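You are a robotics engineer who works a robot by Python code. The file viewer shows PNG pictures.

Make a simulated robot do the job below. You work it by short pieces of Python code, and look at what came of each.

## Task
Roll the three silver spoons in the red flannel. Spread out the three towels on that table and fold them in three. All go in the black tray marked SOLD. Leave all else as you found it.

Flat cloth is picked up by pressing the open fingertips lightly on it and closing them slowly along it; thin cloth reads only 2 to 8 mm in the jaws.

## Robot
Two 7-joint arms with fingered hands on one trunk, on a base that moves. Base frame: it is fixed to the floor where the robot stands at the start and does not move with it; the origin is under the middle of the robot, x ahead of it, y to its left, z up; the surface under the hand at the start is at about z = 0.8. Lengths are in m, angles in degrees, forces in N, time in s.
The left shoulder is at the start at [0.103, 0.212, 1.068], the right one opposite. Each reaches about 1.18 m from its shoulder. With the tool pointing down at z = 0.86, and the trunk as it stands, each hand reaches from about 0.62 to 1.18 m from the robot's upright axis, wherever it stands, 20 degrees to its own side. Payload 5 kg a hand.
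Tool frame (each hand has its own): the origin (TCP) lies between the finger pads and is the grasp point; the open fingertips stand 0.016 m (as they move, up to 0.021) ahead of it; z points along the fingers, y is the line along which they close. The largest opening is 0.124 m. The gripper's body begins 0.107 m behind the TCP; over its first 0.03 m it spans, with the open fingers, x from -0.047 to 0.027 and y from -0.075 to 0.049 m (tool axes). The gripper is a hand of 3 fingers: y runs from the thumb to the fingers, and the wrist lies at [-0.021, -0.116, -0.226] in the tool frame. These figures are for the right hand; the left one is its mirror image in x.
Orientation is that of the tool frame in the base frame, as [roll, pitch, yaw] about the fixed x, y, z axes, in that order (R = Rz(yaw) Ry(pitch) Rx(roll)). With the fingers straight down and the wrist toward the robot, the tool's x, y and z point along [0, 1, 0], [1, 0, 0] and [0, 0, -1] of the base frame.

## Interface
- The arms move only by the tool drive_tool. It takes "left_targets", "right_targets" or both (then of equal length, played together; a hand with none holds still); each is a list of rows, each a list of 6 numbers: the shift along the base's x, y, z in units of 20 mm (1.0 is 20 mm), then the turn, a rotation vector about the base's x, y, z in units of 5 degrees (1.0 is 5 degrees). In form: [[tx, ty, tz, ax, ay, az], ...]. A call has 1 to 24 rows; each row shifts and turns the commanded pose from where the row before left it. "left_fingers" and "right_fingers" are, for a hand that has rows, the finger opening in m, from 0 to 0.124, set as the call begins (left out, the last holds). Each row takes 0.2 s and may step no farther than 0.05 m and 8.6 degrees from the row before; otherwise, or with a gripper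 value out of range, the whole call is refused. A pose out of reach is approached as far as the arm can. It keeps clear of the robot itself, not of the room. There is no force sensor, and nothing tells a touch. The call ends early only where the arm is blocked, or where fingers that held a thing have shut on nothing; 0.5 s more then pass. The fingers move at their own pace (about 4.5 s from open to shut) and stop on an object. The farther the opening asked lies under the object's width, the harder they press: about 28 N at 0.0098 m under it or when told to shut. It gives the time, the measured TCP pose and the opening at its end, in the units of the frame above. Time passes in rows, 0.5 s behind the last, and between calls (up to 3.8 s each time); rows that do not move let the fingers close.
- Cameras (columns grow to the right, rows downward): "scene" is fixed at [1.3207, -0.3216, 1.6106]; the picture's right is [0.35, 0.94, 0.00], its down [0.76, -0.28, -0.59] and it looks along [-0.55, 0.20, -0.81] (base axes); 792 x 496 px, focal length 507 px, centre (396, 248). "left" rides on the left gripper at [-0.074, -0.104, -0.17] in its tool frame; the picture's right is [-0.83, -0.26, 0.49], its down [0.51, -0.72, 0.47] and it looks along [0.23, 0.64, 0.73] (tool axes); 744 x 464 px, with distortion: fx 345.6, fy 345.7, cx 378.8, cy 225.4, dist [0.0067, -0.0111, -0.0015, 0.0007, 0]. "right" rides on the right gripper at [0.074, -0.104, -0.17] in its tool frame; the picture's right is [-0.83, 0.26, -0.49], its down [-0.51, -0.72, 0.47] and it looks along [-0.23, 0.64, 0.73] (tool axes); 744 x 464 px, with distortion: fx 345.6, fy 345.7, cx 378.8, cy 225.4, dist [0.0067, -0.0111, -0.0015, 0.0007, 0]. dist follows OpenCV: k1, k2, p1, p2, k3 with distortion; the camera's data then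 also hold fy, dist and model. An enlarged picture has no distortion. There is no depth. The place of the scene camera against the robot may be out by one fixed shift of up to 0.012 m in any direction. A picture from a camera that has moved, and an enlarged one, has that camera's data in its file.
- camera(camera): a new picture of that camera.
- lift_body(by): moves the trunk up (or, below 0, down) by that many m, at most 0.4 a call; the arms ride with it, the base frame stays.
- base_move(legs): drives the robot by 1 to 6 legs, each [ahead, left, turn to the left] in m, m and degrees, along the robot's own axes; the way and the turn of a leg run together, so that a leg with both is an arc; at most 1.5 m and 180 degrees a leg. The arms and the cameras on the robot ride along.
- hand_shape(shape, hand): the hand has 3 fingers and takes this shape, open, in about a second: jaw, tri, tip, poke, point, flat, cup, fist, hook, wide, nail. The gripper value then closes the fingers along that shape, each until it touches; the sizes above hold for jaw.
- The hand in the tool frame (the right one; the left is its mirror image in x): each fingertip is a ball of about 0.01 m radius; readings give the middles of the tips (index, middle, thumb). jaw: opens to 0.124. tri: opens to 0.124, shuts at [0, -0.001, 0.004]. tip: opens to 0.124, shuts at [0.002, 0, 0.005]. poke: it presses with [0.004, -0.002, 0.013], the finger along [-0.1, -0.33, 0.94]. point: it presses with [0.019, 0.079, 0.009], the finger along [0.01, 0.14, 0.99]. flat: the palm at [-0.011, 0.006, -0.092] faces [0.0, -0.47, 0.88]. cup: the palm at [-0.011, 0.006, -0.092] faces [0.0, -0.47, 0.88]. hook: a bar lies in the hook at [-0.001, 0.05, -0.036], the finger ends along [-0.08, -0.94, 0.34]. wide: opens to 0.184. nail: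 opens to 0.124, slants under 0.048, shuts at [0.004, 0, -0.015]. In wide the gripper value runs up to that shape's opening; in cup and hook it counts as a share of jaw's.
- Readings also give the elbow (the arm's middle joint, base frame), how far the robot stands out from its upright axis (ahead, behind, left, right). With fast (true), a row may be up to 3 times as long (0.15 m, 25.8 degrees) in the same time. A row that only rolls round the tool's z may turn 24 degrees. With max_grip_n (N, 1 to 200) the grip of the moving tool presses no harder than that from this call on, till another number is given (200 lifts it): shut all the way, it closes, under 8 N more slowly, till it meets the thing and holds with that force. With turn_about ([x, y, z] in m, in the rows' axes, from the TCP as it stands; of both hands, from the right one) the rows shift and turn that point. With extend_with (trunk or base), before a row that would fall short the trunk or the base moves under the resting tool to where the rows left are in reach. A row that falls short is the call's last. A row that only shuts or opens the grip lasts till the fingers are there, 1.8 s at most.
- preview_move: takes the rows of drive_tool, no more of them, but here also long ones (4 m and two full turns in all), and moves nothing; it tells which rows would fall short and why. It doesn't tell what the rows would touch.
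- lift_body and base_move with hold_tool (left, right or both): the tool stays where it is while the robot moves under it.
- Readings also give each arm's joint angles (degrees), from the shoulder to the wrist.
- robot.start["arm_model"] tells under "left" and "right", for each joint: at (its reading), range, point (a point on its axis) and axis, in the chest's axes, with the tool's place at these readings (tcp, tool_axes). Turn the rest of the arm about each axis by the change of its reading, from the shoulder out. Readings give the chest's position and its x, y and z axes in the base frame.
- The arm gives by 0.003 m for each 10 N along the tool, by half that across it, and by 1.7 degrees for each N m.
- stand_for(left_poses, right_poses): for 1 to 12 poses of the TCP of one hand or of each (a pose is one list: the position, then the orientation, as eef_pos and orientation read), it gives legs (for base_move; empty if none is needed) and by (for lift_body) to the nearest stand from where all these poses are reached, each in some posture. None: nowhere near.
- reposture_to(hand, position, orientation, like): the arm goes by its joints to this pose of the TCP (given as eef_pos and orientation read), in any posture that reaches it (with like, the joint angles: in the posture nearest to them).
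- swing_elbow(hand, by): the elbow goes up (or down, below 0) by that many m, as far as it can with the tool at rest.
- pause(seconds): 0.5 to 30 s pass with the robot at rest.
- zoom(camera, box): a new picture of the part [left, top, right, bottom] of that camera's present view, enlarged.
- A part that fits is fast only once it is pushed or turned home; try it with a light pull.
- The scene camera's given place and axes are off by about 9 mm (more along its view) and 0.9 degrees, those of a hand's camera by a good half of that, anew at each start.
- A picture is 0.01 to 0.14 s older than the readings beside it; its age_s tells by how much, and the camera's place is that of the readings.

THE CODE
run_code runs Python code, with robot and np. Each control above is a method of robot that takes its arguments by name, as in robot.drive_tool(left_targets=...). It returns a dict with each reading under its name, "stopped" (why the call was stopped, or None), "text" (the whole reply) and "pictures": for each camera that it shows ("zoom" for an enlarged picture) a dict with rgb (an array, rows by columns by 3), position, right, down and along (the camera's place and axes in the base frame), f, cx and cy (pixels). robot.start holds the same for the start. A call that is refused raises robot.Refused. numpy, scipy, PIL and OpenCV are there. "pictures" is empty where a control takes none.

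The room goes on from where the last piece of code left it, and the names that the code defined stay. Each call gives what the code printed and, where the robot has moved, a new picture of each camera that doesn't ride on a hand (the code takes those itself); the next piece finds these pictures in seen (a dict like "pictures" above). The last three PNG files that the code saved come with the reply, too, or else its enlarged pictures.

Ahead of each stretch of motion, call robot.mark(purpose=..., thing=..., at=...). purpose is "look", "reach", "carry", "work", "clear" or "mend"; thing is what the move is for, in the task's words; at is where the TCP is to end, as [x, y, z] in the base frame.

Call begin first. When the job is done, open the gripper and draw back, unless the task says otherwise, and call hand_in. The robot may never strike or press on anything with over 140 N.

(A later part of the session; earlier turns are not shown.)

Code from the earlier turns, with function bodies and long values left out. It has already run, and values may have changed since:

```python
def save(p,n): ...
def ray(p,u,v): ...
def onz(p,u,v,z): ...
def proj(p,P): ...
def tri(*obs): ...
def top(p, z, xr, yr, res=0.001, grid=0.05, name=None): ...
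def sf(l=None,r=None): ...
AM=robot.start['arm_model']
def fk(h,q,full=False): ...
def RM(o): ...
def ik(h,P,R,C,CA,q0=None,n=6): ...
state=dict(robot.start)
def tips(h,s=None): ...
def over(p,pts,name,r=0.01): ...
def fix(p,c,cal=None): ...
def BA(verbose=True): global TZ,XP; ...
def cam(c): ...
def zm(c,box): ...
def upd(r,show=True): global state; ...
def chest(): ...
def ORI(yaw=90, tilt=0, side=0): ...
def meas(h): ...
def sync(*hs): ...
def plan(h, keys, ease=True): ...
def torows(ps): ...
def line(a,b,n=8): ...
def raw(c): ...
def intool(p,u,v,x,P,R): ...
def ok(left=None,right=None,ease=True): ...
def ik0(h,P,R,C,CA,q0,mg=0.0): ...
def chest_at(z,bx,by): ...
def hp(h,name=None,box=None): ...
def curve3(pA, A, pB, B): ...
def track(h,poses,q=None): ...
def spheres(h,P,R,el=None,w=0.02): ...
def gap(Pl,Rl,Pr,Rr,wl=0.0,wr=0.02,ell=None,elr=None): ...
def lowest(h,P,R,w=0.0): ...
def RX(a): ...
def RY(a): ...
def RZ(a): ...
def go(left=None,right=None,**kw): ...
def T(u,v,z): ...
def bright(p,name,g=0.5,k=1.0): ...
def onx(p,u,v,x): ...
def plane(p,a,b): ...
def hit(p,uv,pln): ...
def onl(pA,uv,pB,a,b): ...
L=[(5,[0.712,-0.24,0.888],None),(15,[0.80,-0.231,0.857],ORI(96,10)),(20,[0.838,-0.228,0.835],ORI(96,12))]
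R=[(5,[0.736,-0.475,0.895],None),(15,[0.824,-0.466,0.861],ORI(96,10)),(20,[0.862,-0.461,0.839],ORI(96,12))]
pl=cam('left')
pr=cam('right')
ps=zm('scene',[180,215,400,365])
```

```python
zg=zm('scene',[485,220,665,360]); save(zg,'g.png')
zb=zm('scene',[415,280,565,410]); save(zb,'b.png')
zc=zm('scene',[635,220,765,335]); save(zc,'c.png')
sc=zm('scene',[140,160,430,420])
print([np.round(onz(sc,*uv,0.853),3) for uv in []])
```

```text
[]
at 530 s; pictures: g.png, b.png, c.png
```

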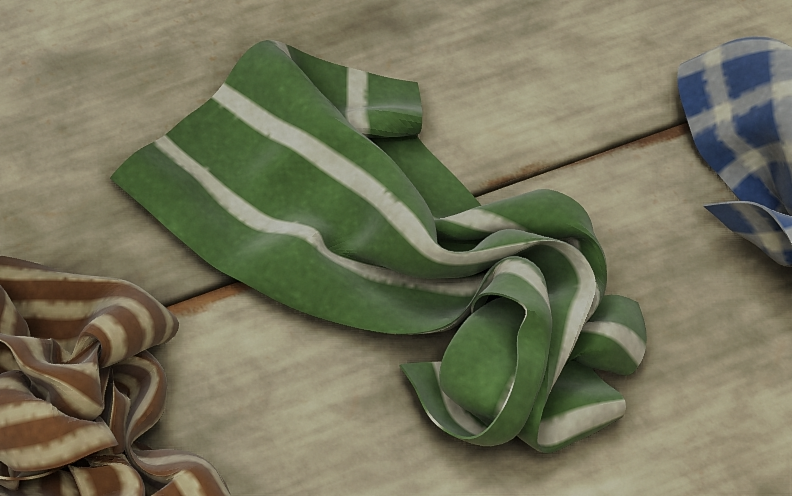

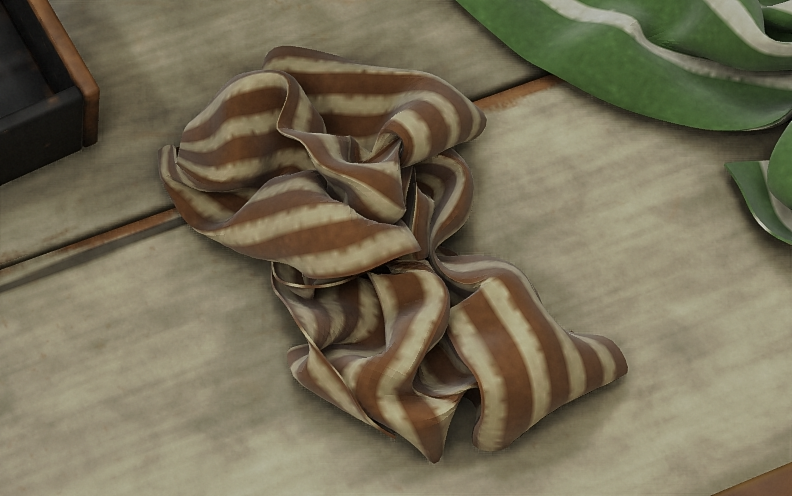

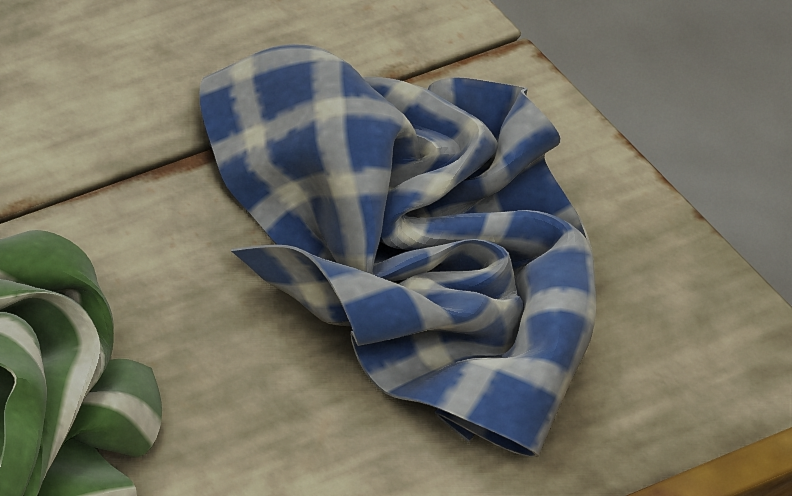

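```python
x=chest_at(1.35,0.17,0.0); print(x)
q=ik0('left',np.array([1.0,0.23,0.82]),ORI(0),x[0],x[1],np.array([74,45,-77,81,105,-59,-68.]))
print(q)
print(robot.start['arm_model']['left']['range'])
```

```text
(array([0.18604356, 0.        , 1.35      ]), array([[ 0.96565476,  0.        ,  0.25982858],
       [ 0.        ,  1.        ,  0.        ],
       [-0.25982858,  0.        ,  0.96565476]]))
(np.float64(6.556135787160036e-05), array([ 78.96441783,  29.22063143, -73.55507446,  44.19377213,
       110.14372933, -70.52224284, -87.49578201]))
[[-66.0, 170.0], [-23.0, 147.0], [-147.0, 147.0], [2.0, 144.0], [-164.0, 164.0], [-115.0, 115.0], [-172.0, 172.0]]
at 530 s; pictures: none, as the robot has not moved
```

```python
qL=np.array([74,45,-77,81,105,-59,-68.]); qR=np.array([64,32,-65,94,74,-60,-30.])
def chk(bx,by,z=1.35):
    C,CA=chest_at(z,bx,by)
    tests=[('left',[0.68,0.23,0.82],ORI(0)),('left',[1.0,0.23,0.82],ORI(0)),('left',[0.92,0.23,0.85],RY(30)@ORI(0)),('left',[0.78,0.23,0.85],RY(-50)@ORI(0)),('left',[1.02,0.23,1.17],ORI(0)),
     ('left',[0.66,-0.27,0.95],ORI(6)),('left',[0.77,-0.26,0.83],ORI(6)),('left',[1.0,0.31,0.83],ORI(40)),('left',[1.11,0.36,0.83],ORI(60)),('left',[1.09,0.02,0.83],ORI(60)),
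     ('right',[0.68,0.05,0.82],ORI(180)),('right',[1.0,0.05,0.82],ORI(180)),('right',[0.92,0.05,0.85],RY(30)@ORI(180)),('right',[0.78,0.05,0.85],RY(-50)@ORI(180)),('right',[1.02,0.05,1.17],ORI(180)),
     ('right',[0.68,-0.45,0.95],ORI(186)),('right',[0.79,-0.44,0.83],ORI(186)),('right',[1.09,-0.08,0.83],ORI(120)),('right',[1.0,0.30,0.83],ORI(130))]
    for h,P,R in tests:
        e,q=ik0(h,np.array(P),R,C,CA,qL if h=='left' else qR)
        print(h,P,round(float(e),4),np.round(q).astype(int))
chk(0.17,0.0); 
```

```text
left [0.68, 0.23, 0.82] 0.0 [ 66  64 -80 109  99 -48 -60]
left [1.0, 0.23, 0.82] 0.0001 [ 79  29 -74  44 110 -71 -87]
left [0.92, 0.23, 0.85] 0.0002 [ 82  21 -75  27 115 -97 -78]
left [0.78, 0.23, 0.85] 0.0001 [ 33  64 -49 116  52 -19 -61]
left [1.02, 0.23, 1.17] 0.0001 [ 99  34 -69  55 111 -88 -68]
left [0.66, -0.27, 0.95] 0.0016 [ 80  13 -85 106  62 -59   7]
left [0.77, -0.26, 0.83] 0.0004 [ 74  11 -84  84  69 -51 -16]
left [1.0, 0.31, 0.83] 0.0 [ 76  45 -76  65 100 -45 -44]
left [1.11, 0.36, 0.83] 0.0 [ 81  32 -77  38 100 -42 -37]
left [1.09, 0.02, 0.83] 0.0001 [ 79  17 -75  54  61 -43   8]
right [0.68, 0.05, 0.82] 0.0 [ 58  35 -70 108  68 -59 -29]
right [1.0, 0.05, 0.82] 0.0001 [ 74   8 -59  43  86 -68 -70]
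right [0.92, 0.05, 0.85] 0.0002 [ 78   1 -56  26  94 -91 -63]
right [0.78, 0.05, 0.85] 0.0 [ 41  34 -60 116  15 -43 -34]
right [1.02, 0.05, 1.17] 0.0001 [ 94  12 -56  55  91 -86 -51]
right [0.68, -0.45, 0.95] 0.001 [ 45  78 -42 101 115 -75 -85]
right [0.79, -0.44, 0.83] 0.0001 [ 54  59 -49  77 105 -78 -92]
right [1.09, -0.08, 0.83] 0.0 [ 72  20 -61  55  56 -48  -1]
right [1.0, 0.3, 0.83] 0.0001 [ 75  -9 -69  43  44 -48  12]
at 530 s; pictures: none, as the robot has not moved
```

```python
robot.mark(purpose='reach',thing='green towel',at=[0.89,0.045,0.88])
r=robot.base_move(legs=[[0.077,0.104,0]]); upd(r,False); sync()
print(state['robot x, y, heading'])
go(left=[(14,[0.88,0.235,0.915],ORI(10))],right=[(15,[0.88,0.025,0.90],ORI(160))])
pl=cam('left'); pr=cam('right'); zg=zm('scene',[485,205,665,345])
save(pl,'l.png'); save(pr,'r.png'); save(zg,'g.png')
```

```text
[0.1679, 0.0055, -0.0]
t 535.3 stopped None
  left [0.8796, 0.2343, 0.9156] [179.7, -0.1, 10.1] w 0.0405 q [80, 52, -78, 86, 106, -58, -57] el [0.5, 0.57, 1.22]
  right [0.88, 0.0241, 0.9] [-179.9, 0.0, 160.0] w 0.0407 q [70, 30, -65, 89, 73, -60, -22] el [0.56, -0.42, 1.11]
   err left [-0.4 -0.7  0.6] [-0.3 -0.2  0.1] tips [[0.8773, 0.2035, 0.9104], [0.9005, 0.2077, 0.9112], [0.8736, 0.2659, 0.9119]]
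   err right [ 0.  -0.9  0. ] [-0.1  0.  -0. ] tips [[0.8828, 0.0557, 0.8948], [0.9047, 0.0478, 0.8938], [0.8691, -0.0052, 0.8972]]
at 535 s; pictures: scene, l.png, r.png, g.png
```

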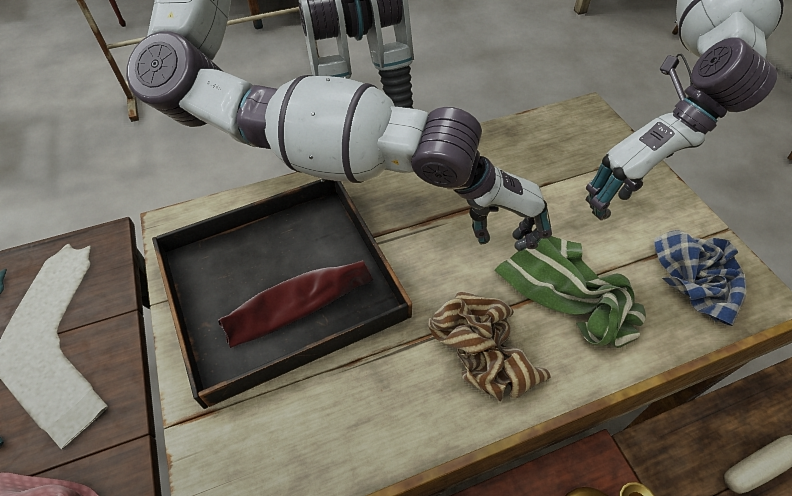

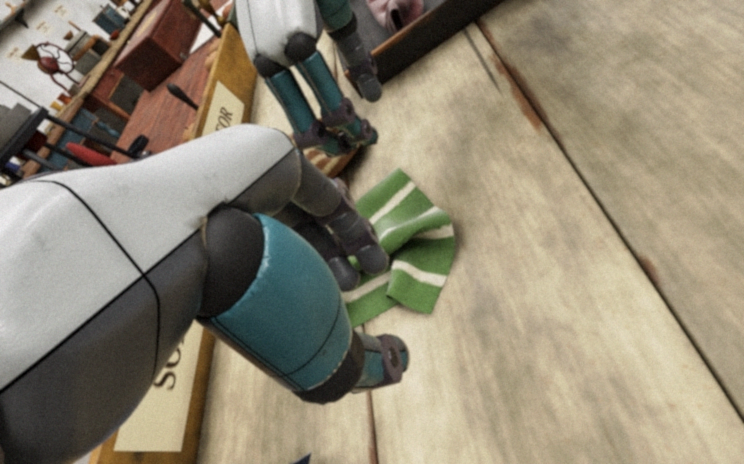

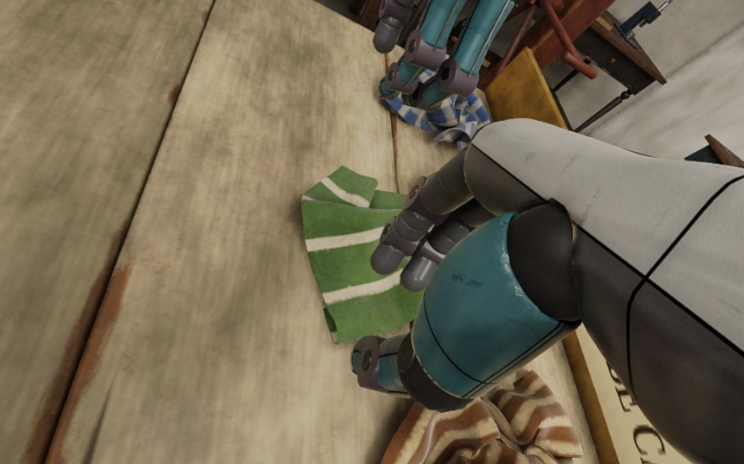

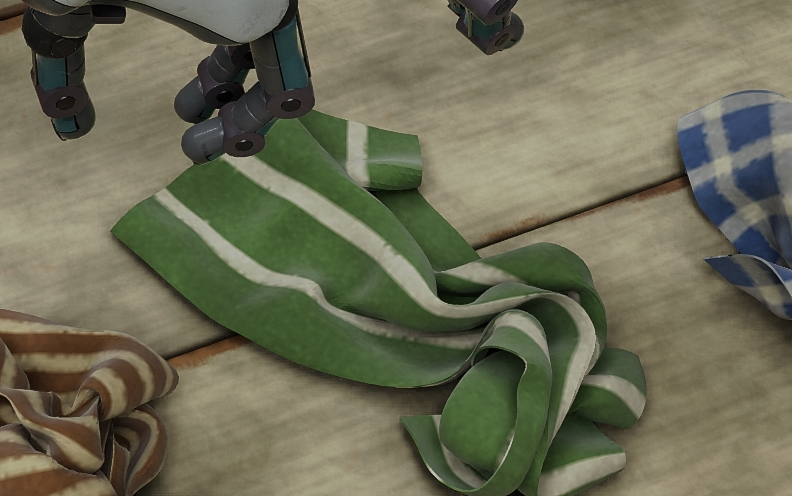

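```python
pl=cam('left');pr=cam('right');ps=cam('scene')
save(ps,'a_scene.png');save(pl,'b_left.png');save(pr,'c_right.png')
print(meas('left'),meas('right'))
```

```text
(array([0.8796, 0.2343, 0.9156]), array([[ 0.98450168,  0.17535533,  0.00263647],
       [ 0.17536646, -0.98449129, -0.00484875],
       [ 0.00174533,  0.00523596, -0.99998477]])) (array([0.88  , 0.0241, 0.9   ]), array([[-9.39692621e-01,  3.42019622e-01, -5.96937458e-04],
       [ 3.42020143e-01,  9.39691190e-01, -1.64007219e-03],
       [ 0.00000000e+00, -1.74532837e-03, -9.99998477e-01]]))
at 535 s; pictures: a_scene.png, b_left.png, c_right.png
```

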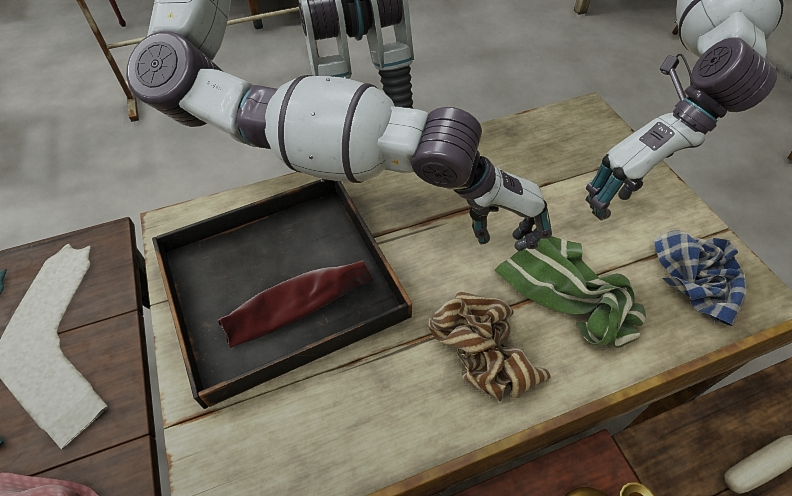

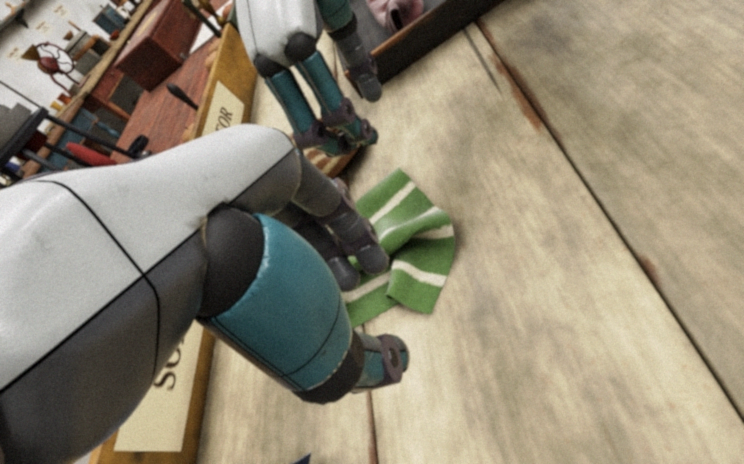

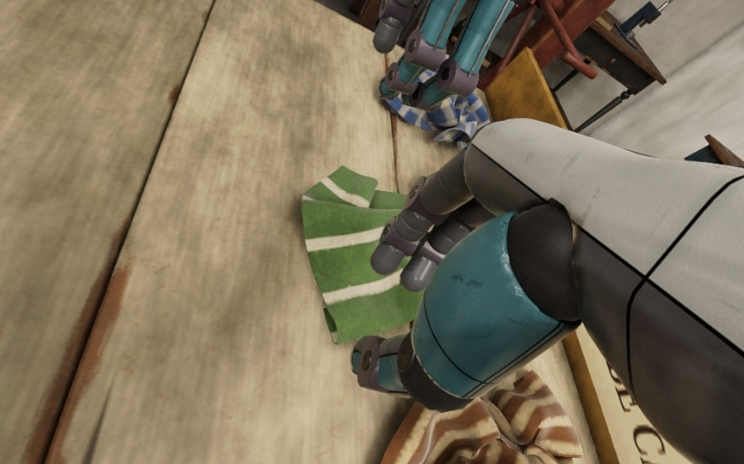

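```python
zl=zm('left',[310,150,490,340]); zr=zm('right',[280,150,480,360]); zg=zm('scene',[480,220,660,360])
save(zl,'a_zl.png');save(zr,'b_zr.png');save(zg,'c_zg.png')
print(zl['rgb'].shape,zr['rgb'].shape,zg['rgb'].shape)
```

```text
(462, 744, 3) (462, 744, 3) (496, 792, 3)
at 535 s; pictures: a_zl.png, b_zr.png, c_zg.png
```

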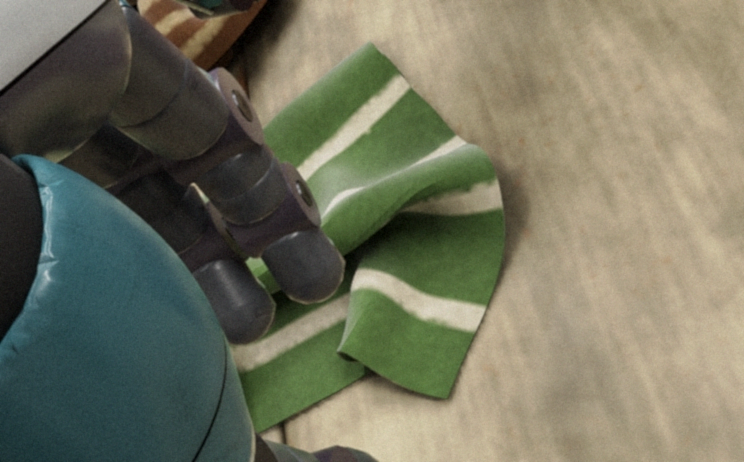

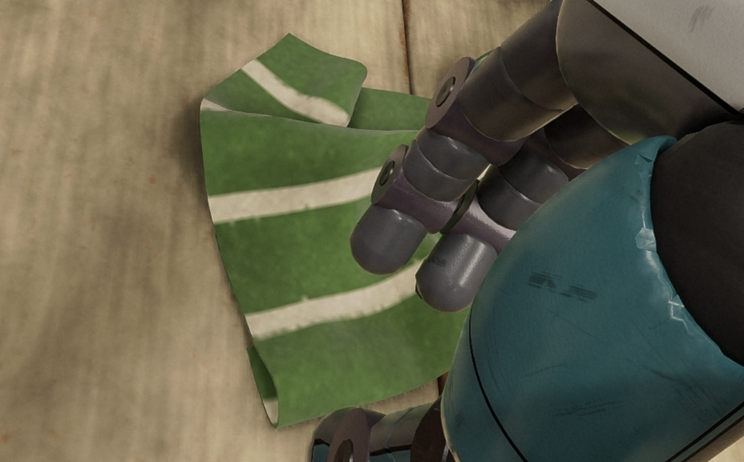

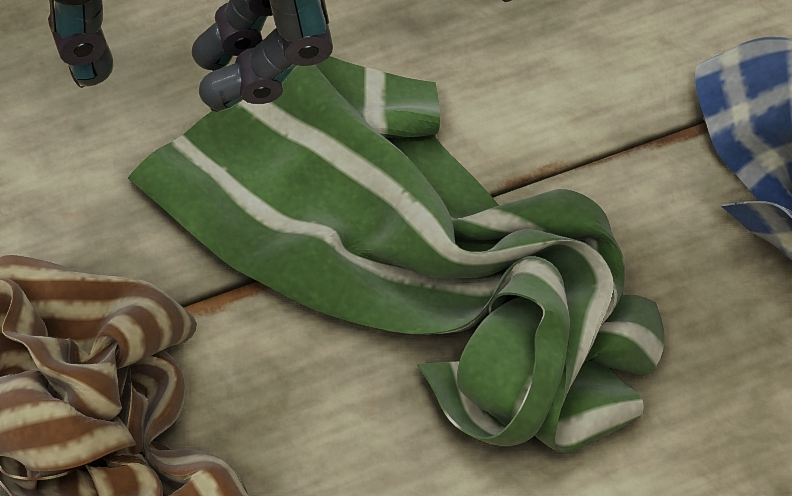

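```python
print('G2',tri((zl,447,399),(zr,290,33),(zg,437,82)))
print('G2 lr',tri((zl,447,399),(zr,290,33)))
print('G2 side fold',tri((zl,338,352),(zr,366,67),(zg,438,133)))
print('s1',tri((zl,481,318),(zr,247,64),(zg,375,68)))
print('s2',tri((zl,500,195),(zr,203,104)))
print('s3',tri((zl,461,141),(zr,211,209)))
print('s4',tri((zl,405,81),(zr,249,326),(zg,180,143)))
print('G1',tri((zl,371,43),(zr,279,425),(zg,130,178)))
print('tuck',onz(zr,248,346,0.804),onz(zr,270,415,0.806))
z2=zm('right',[315,280,365,355]); bright(z2,'a.png',0.7)
top(zg,0.81,(0.8,1.13),(-0.03,0.29),0.0005,0.02,'b.png');
```

```text
G2 (array([0.885 , 0.2056, 0.8078]), [0.0024, 0.0025, 0.0007])
G2 lr (array([0.8852, 0.2053, 0.8071]), [0.0024, 0.0024])
G2 side fold (array([0.9189, 0.1821, 0.8221]), [0.0026, 0.0035, 0.0029])
s1 (array([0.8651, 0.1795, 0.8073]), [0.0017, 0.002, 0.0007])
s2 (array([0.8432, 0.1408, 0.8202]), [0.0018, 0.0018])
s3 (array([0.8542, 0.1007, 0.8094]), [0.0012, 0.0012])
s4 (array([0.8727, 0.0556, 0.8093]), [0.0018, 0.0011, 0.0009])
G1 (array([0.8851, 0.0211, 0.8094]), [0.0017, 0.0019, 0.0004])
tuck [0.87595829 0.05008841 0.804     ] [0.8850104  0.02520171 0.806     ]
at 535 s; pictures: a.png, b.png
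```

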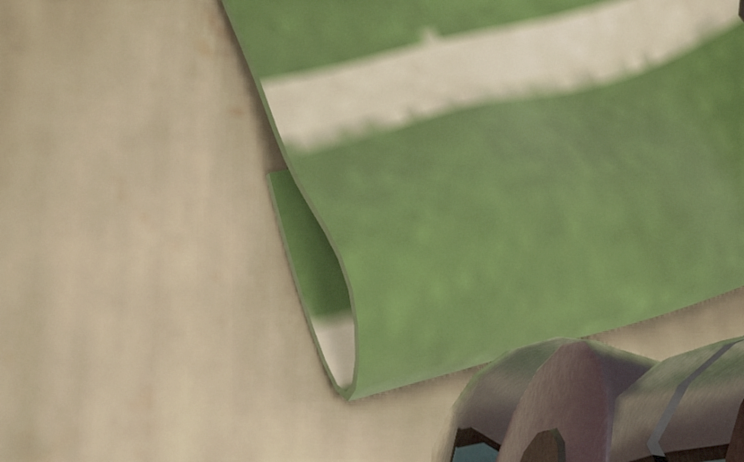

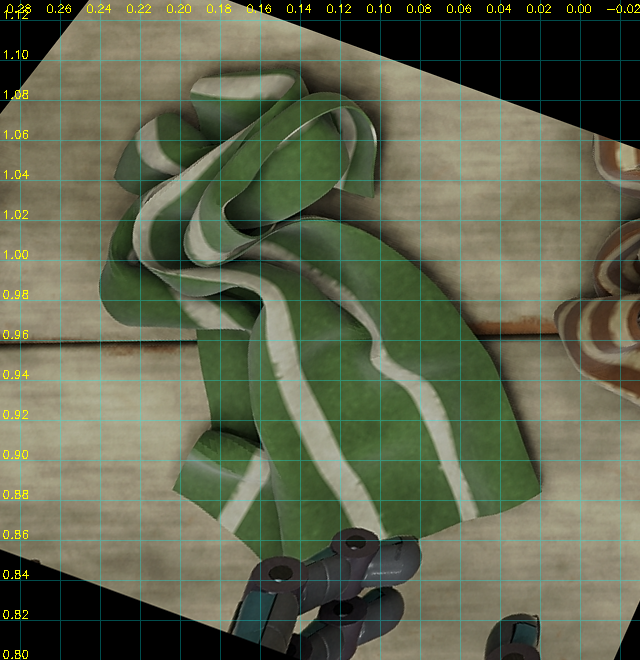

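```python
print('hump s1',tri((zl,365,277),(zr,343,118),(zg,380,128)))
print(state['left_fingertips'],state['right_fingertips'],state['left_joint angles'],AM['left']['range'])
G2=np.array([0.885,0.2056]); es=np.array([-0.61,-0.79]); ed=np.array([0.79,-0.61])
for yaw in (-15,-25,-37):
    track('left',[([0.87,0.17,0.816],ORI(yaw,-1.5)),([0.76,0.33,0.95],ORI(yaw+25,-1.5))])
print(gap([0.875,0.17,0.816],ORI(-35,-1.5),*meas('right'),0.04,0.04))
```

```text
hump s1 (array([0.9058, 0.1534, 0.8201]), [0.0042, 0.0031, 0.0014])
[[-0.0077, 0.0299, 0.0053], [0.0159, 0.0298, 0.0046], [-0.0004, -0.0322, 0.0035]] [[0.0082, 0.0306, 0.0051], [-0.0151, 0.0307, 0.0061], [0.0002, -0.0313, 0.0029]] [79.6, 51.7, -77.8, 86.1, 106.2, -57.5, -57.3] [[-66.0, 170.0], [-23.0, 147.0], [-147.0, 147.0], [2.0, 144.0], [-164.0, 164.0], [-115.0, 115.0], [-172.0, 172.0]]
left [0.87  0.17  0.816] 0.0 [ 75  39 -79  72 110 -68 -84] [0.55 0.49 1.16]
left [0.76 0.33 0.95] 0.0 [ 68  70 -66 103 109 -59 -60] [0.37 0.65 1.24]
left [0.87  0.17  0.816] 0.0 [ 76  36 -79  68 111 -75 -93] [0.56 0.47 1.16]
left [0.76 0.33 0.95] 0.0 [ 71  68 -68 100 112 -65 -70] [0.39 0.64 1.24]
left [0.87  0.17  0.816] 0.0 [  78   33  -80   64  111  -82 -104] [0.58 0.45 1.16]
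left [0.76 0.33 0.95] 0.0 [ 72  64 -67  96 114 -74 -80] [0.41 0.63 1.23]
0.02
at 535 s; pictures: none, as the robot has not moved
```

```python
TH=np.array([-0.0004,-0.032,0.0035])
def thp(P,R,th=TH): return np.array(P)-R@th
R1=ORI(-28,-18); R2=ORI(-15,-18); R3=ORI(0,-14)
Pe=thp([0.850,0.315,0.8108],R3)
robot.mark(purpose='work',thing='green towel corner: draw it out flat',at=Pe.round(3).tolist())
go(left=[(6,thp([0.893,0.196,0.84],R1),R1),(10,thp([0.893,0.196,0.8108],R1),R1),(11,None,None)],
   right=[(8,[0.875,0.01,0.915],ORI(175,-1.5)),(11,None,None)])
print(tips('left'))
pl=cam('left'); save(pl,'a.png')
```

```text
t 537.9 stopped None
  left [0.8792, 0.1693, 0.8267] [162.0, -0.1, -27.9] w 0.0407 q [74, 31, -74, 52, 124, -87, -107] el [0.58, 0.43, 1.14]
  right [0.8742, 0.0091, 0.9154] [178.6, 0.1, 174.9] w 0.0407 q [70, 30, -63, 86, 85, -65, -42] el [0.56, -0.42, 1.12]
   err left [-0.4 -0.6  2.7] [-0.  -0.1  0.1] tips [[0.8583, 0.1463, 0.8309], [0.8793, 0.1356, 0.8316], [0.8918, 0.1947, 0.8124]]
   err right [-0.8 -0.9  0.4] [-0.1 -0.1 -0.1] tips [[0.8688, 0.0404, 0.911], [0.892, 0.0385, 0.9101], [0.8712, -0.022, 0.9117]]
[[0.85831584 0.14632778 0.83088556]
 [0.87931742 0.13556039 0.83156159]
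 [0.89179479 0.19474386 0.81243042]]
at 538 s; pictures: scene, a.png
```

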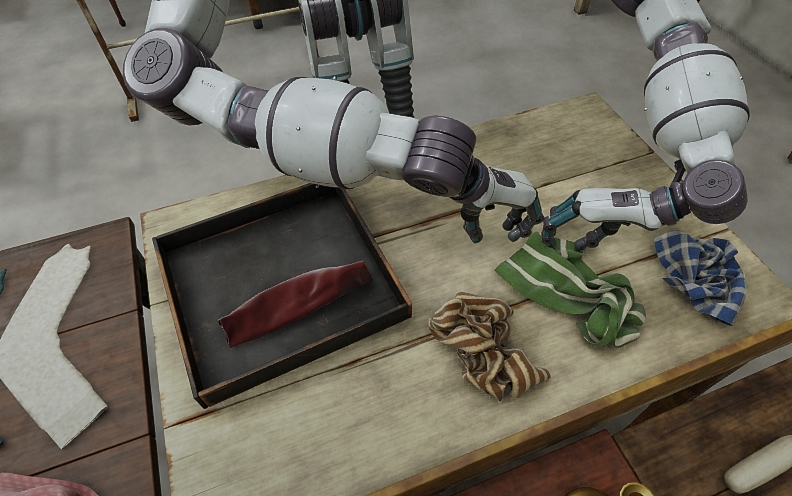

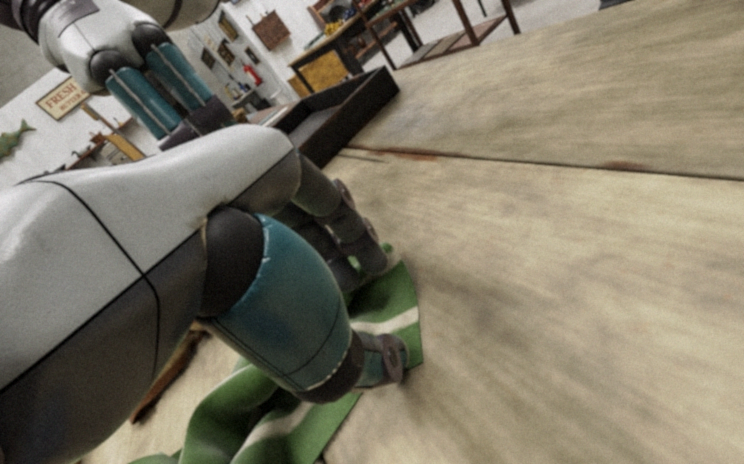

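```python
go(left=[(5,thp([0.872,0.24,0.8104],R2),R2),(12,thp([0.848,0.325,0.8104],R3),R3),(13,None,None)],
   right=[(12,[0.87,0.075,0.915],ORI(180,-1.5)),(13,None,None)])
pl=cam('left'); pr=cam('right'); zg=zm('scene',[480,180,720,360]); save(pl,'a.png'); save(pr,'b.png'); save(zg,'c.png')
```

```text
t 540.8 stopped None
  left [0.848, 0.2936, 0.8244] [166.1, 0.0, 0.0] w 0.0403 q [66, 52, -70, 73, 125, -64, -91] el [0.46, 0.57, 1.16]
  right [0.8691, 0.0742, 0.9155] [178.5, 0.0, 179.9] w 0.0407 q [72, 24, -65, 83, 85, -66, -43] el [0.59, -0.37, 1.12]
   err left [-0.4 -1.2  2.9] [0.1 0.  0. ] tips [[0.8403, 0.2633, 0.8264], [0.8639, 0.2636, 0.8271], [0.8472, 0.3229, 0.8122]]
   err right [-0.9 -0.8  0.5] [ 0.   0.  -0.1] tips [[0.861, 0.1049, 0.9112], [0.8843, 0.105, 0.9102], [0.8688, 0.043, 0.9118]]
at 541 s; pictures: scene, a.png, b.png, c.png
```

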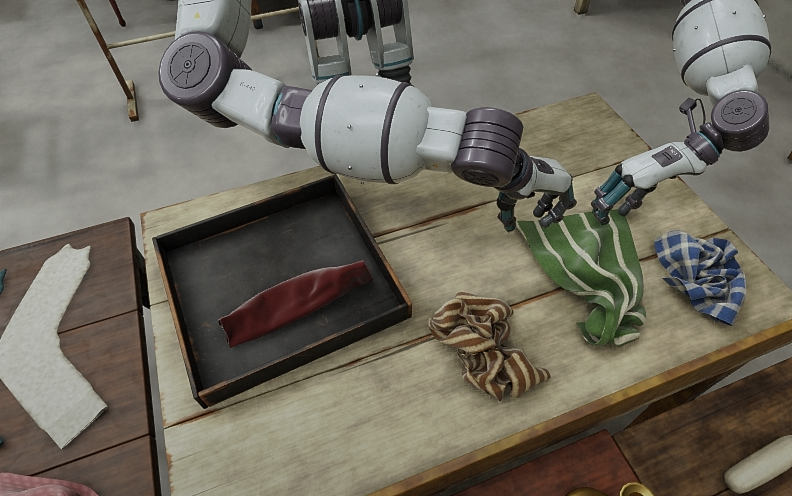

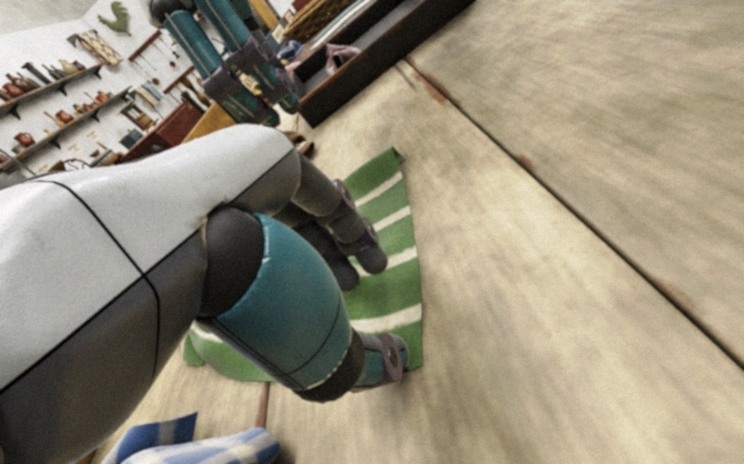

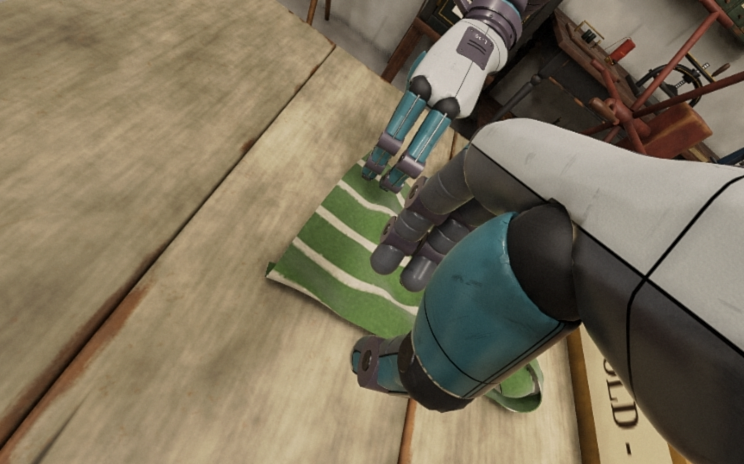

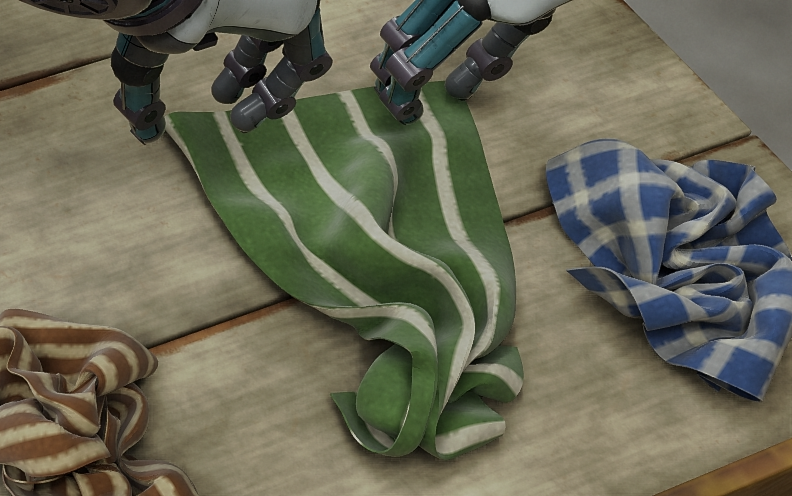

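```python
zr=zm('right',[240,235,340,315]); zl=zm('left',[360,130,440,200]); bright(zr,'a.png',0.7); bright(zl,'b.png',0.7)
top(zg,0.805,(0.78,1.13),(0.03,0.38),0.0005,0.02,'c.png');
```

```text
at 541 s; pictures: a.png, b.png, c.png
```

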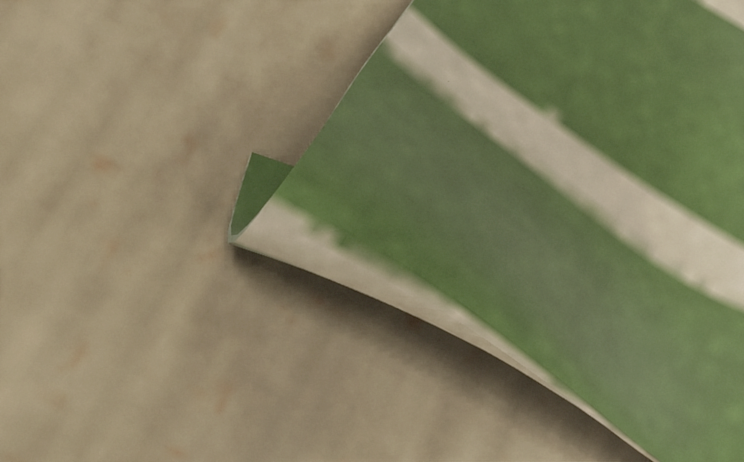

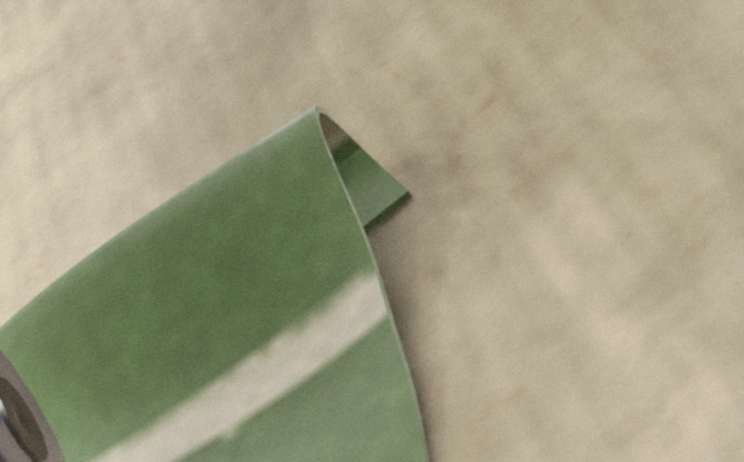

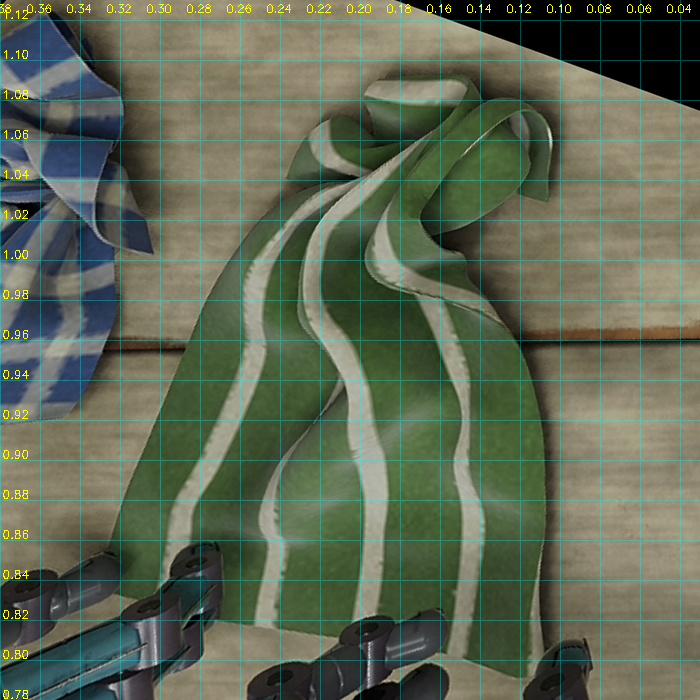

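```python
R4=ORI(-3,-8); R5=ORI(-3,-2.5)
robot.mark(purpose='work',thing='green towel corner: draw it out flat',at=thp([0.825,0.375,0.8104],R5).round(3).tolist())
go(left=[(5,thp([0.829,0.368,0.8104],R4),R4),(8,thp([0.825,0.375,0.8104],R5),R5),(9,None,None)],
   right=[(8,[0.81,0.115,0.875],ORI(177,-1.5)),(9,None,None)])
pl=cam('left'); pr=cam('right'); zg=zm('scene',[480,160,720,340]); save(pl,'a.png'); save(pr,'b.png'); top(zg,0.805,(0.76,1.11),(0.06,0.41),0.0005,0.02,'c.png');
```

```text
t 543.1 stopped None
  left [0.8232, 0.3426, 0.8178] [177.8, -0.3, -3.0] w 0.0398 q [68, 56, -73, 78, 114, -65, -87] el [0.45, 0.59, 1.18]
  right [0.809, 0.1142, 0.8755] [178.7, 0.1, 177.3] w 0.0407 q [68, 24, -69, 90, 77, -61, -33] el [0.57, -0.37, 1.09]
   err left [-0.5 -0.6  2.5] [ 0.3 -0.3  0. ] tips [[0.814, 0.313, 0.8136], [0.8375, 0.3119, 0.8144], [0.8241, 0.3738, 0.8118]]
   err right [-1.  -0.8  0.5] [-0.2 -0.1  0.3] tips [[0.8023, 0.1453, 0.8711], [0.8255, 0.1443, 0.8701], [0.8073, 0.083, 0.8719]]
at 543 s; pictures: scene, a.png, b.png, c.png
```

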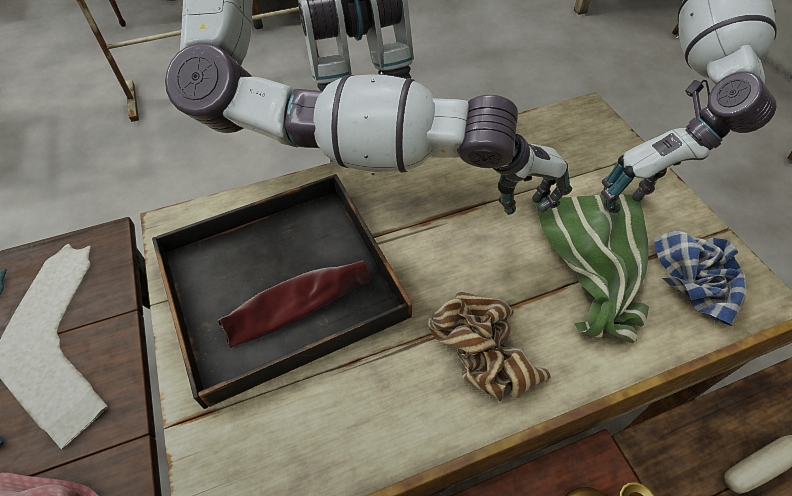

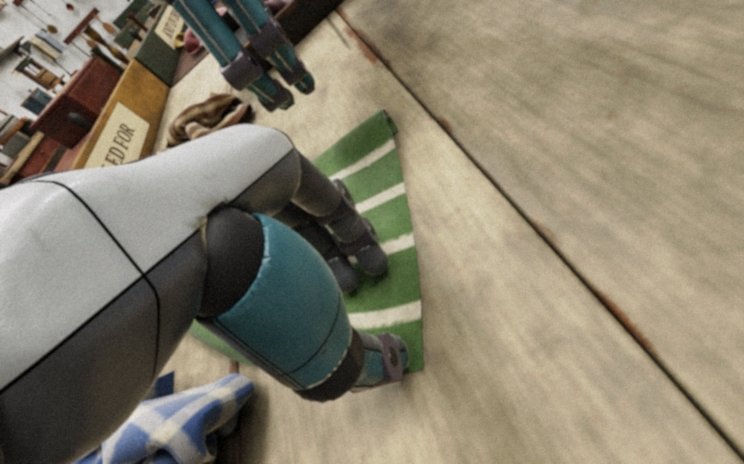

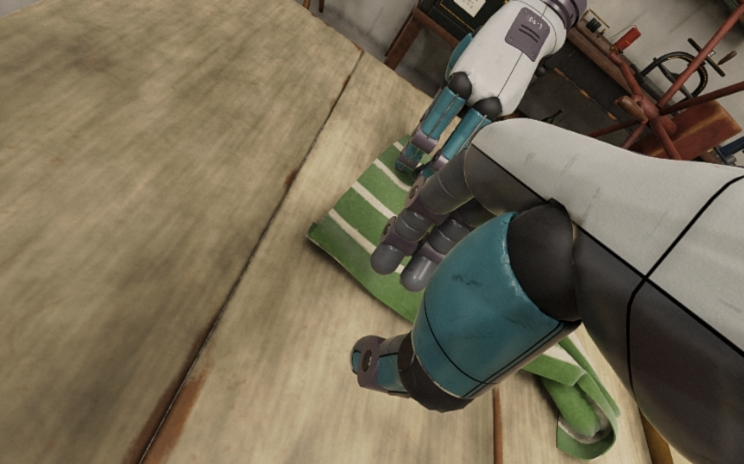

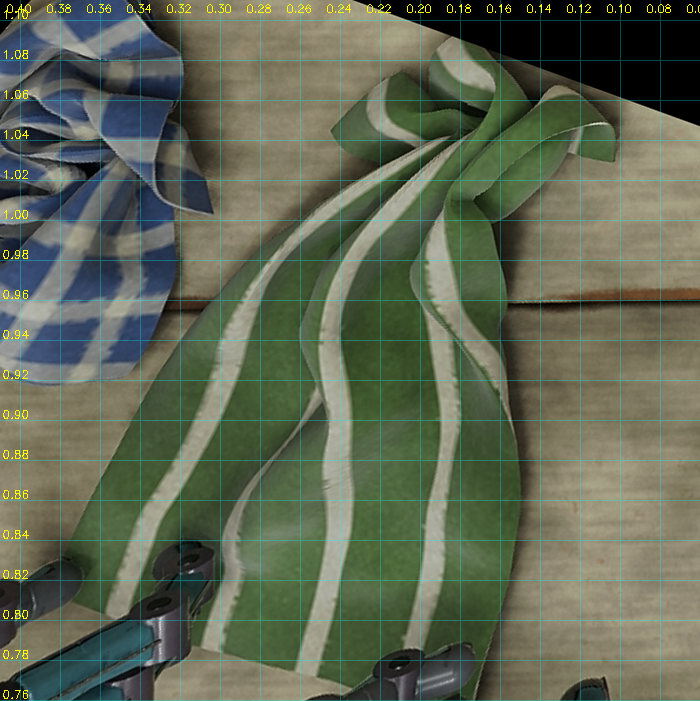

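```python
R6=ORI(-12,-3.5); R7=ORI(-12,-1.5)
P7=thp([0.825,0.375,0.8104],R7); P7[2]=0.8148
yv=R7[:,1].copy(); yv[2]=0
robot.mark(purpose='reach',thing='green towel corner',at=P7.round(3).tolist())
go(left=[(2,thp([0.825,0.375,0.8106],R6),R6),(4,P7,R7)])
go(left=[(8,P7+0.015*yv,R7),(11,None,None)],lf=0.0,max_grip_n=20)
robot.mark(purpose='work',thing='green towel: lift the corner so the tuck drops out',at=[0.82,0.20,1.07])
go(left=[(4,P7+0.015*yv+[0,-0.01,0.06],R7)],right=[(4,[0.80,0.05,0.90],ORI(177,-1.5))])
pl=cam('left'); pr=cam('right');  save(pl,'a.png'); save(pr,'b.png')
```

```text
t 544.3 stopped None
  left [0.8182, 0.3433, 0.8168] [178.7, -0.3, -11.9] w 0.0414 q [70, 54, -75, 76, 114, -70, -93] el [0.46, 0.58, 1.18]
  right [0.8091, 0.1143, 0.8756] [178.7, 0.1, 177.3] w 0.0407 q [68, 24, -69, 90, 77, -61, -33] el [0.57, -0.37, 1.09]
   err left [-0.6 -0.4  2. ] [ 0.1 -0.3  0.1] tips [[0.8045, 0.3155, 0.8121], [0.8276, 0.3108, 0.813], [0.8248, 0.3731, 0.8135]]
t 546.8 stopped None
  left [0.8151, 0.3299, 0.8171] [178.6, -0.3, -11.9] w 0.0 q [70, 54, -74, 78, 114, -69, -92] el [0.46, 0.58, 1.18]
  right [0.8089, 0.1144, 0.8755] [178.7, 0.1, 177.3] w 0.0407 q [68, 24, -69, 90, 77, -61, -33] el [0.57, -0.37, 1.09]
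   err left [-0.5  0.9  2.3] [ 0.  -0.3  0.1] tips [[0.8056, 0.3297, 0.8119], [0.8292, 0.3242, 0.8129], [0.8192, 0.3422, 0.8132]]
t 548.2 stopped None
  left [0.8152, 0.3184, 0.875] [178.5, -0.3, -11.9] w 0.0 q [74, 56, -74, 83, 114, -71, -87] el [0.46, 0.59, 1.2]
  right [0.7996, 0.0493, 0.9008] [178.5, -0.2, 176.8] w 0.0407 q [68, 31, -66, 96, 80, -62, -34] el [0.55, -0.43, 1.1]
   err left [-0.4 -0.6  0.2] [-0.1 -0.3  0.1] tips [[0.8057, 0.3182, 0.8698], [0.8288, 0.3125, 0.87], [0.8193, 0.3307, 0.8711]]
   err right [-0.4 -0.7  0.8] [ 0.   0.2 -0.2] tips [[0.7931, 0.0804, 0.8965], [0.8164, 0.0793, 0.8955], [0.7976, 0.0181, 0.8971]]
at 548 s; pictures: scene, a.png, b.png
```

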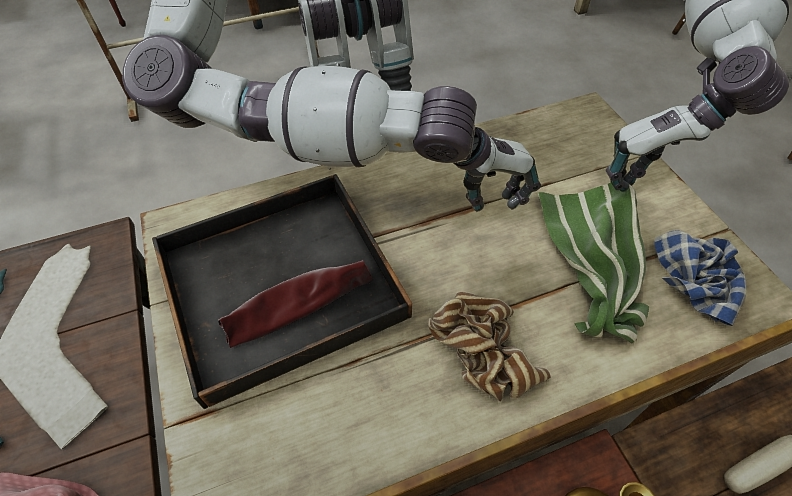

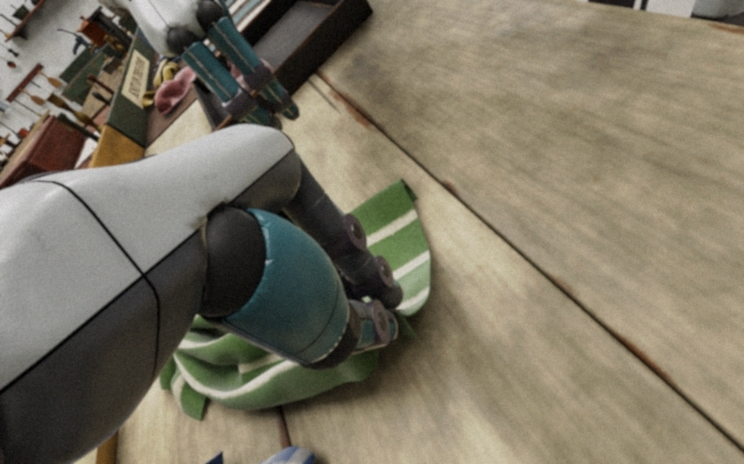

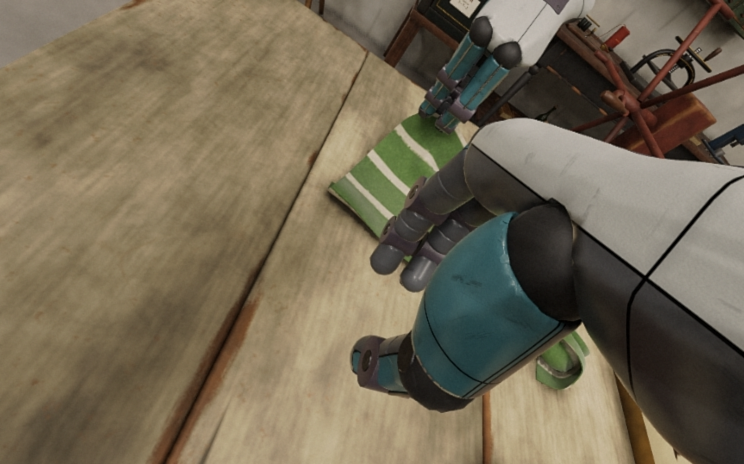

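```python
go(left=[(5,[0.815,0.27,0.96],ORI(-6,-1.5)),(11,[0.815,0.215,1.045],ORI(0,-1.5)),(12,None,None)])
pl=cam('left'); pr=cam('right'); zg=zm('scene',[480,100,720,350]); save(pl,'a.png'); save(pr,'b.png'); save(zg,'c.png')
```

```text
t 550.8 stopped None
  left [0.8146, 0.2143, 1.0455] [178.3, 0.1, -0.1] w 0.0 q [85, 57, -72, 99, 110, -68, -55] el [0.48, 0.6, 1.26]
  right [0.7996, 0.0494, 0.9003] [178.5, -0.3, 176.8] w 0.0407 q [68, 31, -67, 96, 80, -62, -34] el [0.55, -0.43, 1.1]
   err left [-0.4 -0.7  0.5] [-0.2  0.1 -0.1] tips [[0.8053, 0.2122, 1.0404], [0.8291, 0.2113, 1.0404], [0.8161, 0.2272, 1.0415]]
at 551 s; pictures: scene, a.png, b.png, c.png
```

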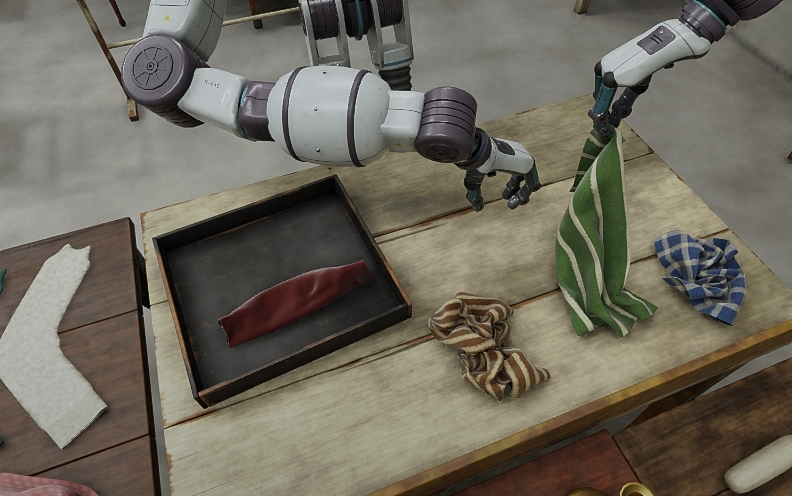

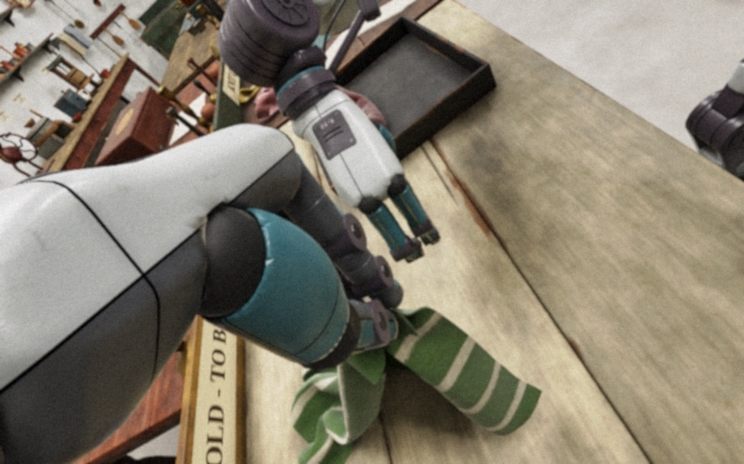

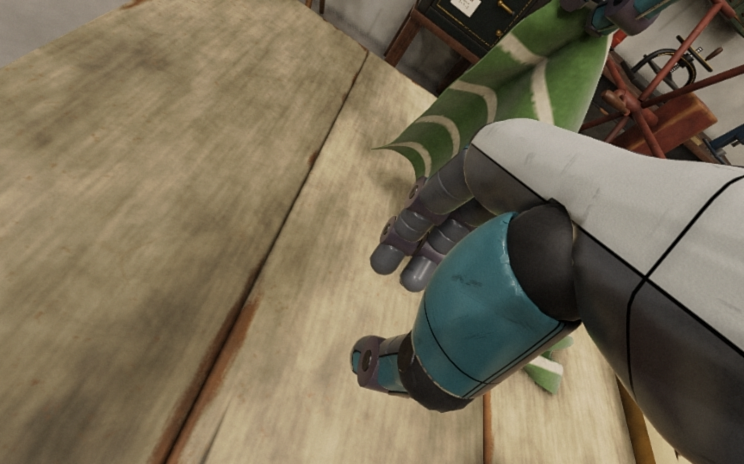

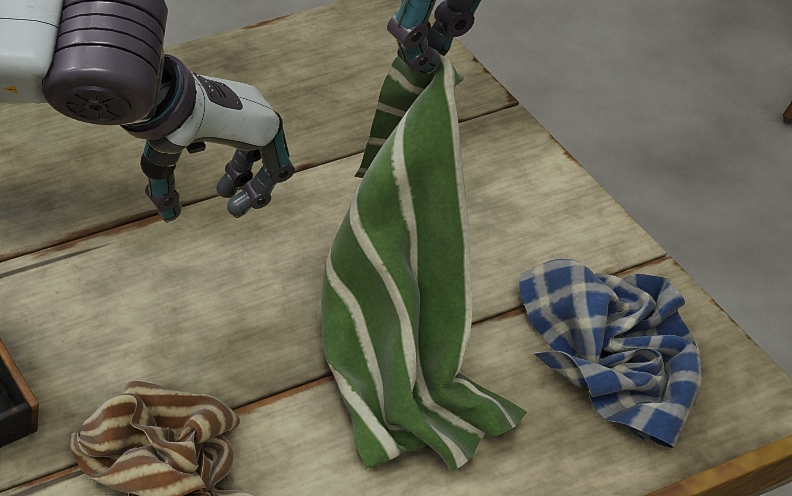

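```python
print(tri((pr,372,149),(pl,541,391),(zg,356,177)))
top(pl,0.83,(0.7,1.0),(0.1,0.4),0.0005,0.02,'a.png');
zr=zm('right',[350,0,620,200]); save(zr,'b.png')
```

```text
(array([0.771 , 0.2485, 0.8325]), [0.0031, 0.0028, 0.0027])
at 554 s; pictures: a.png, b.png
```

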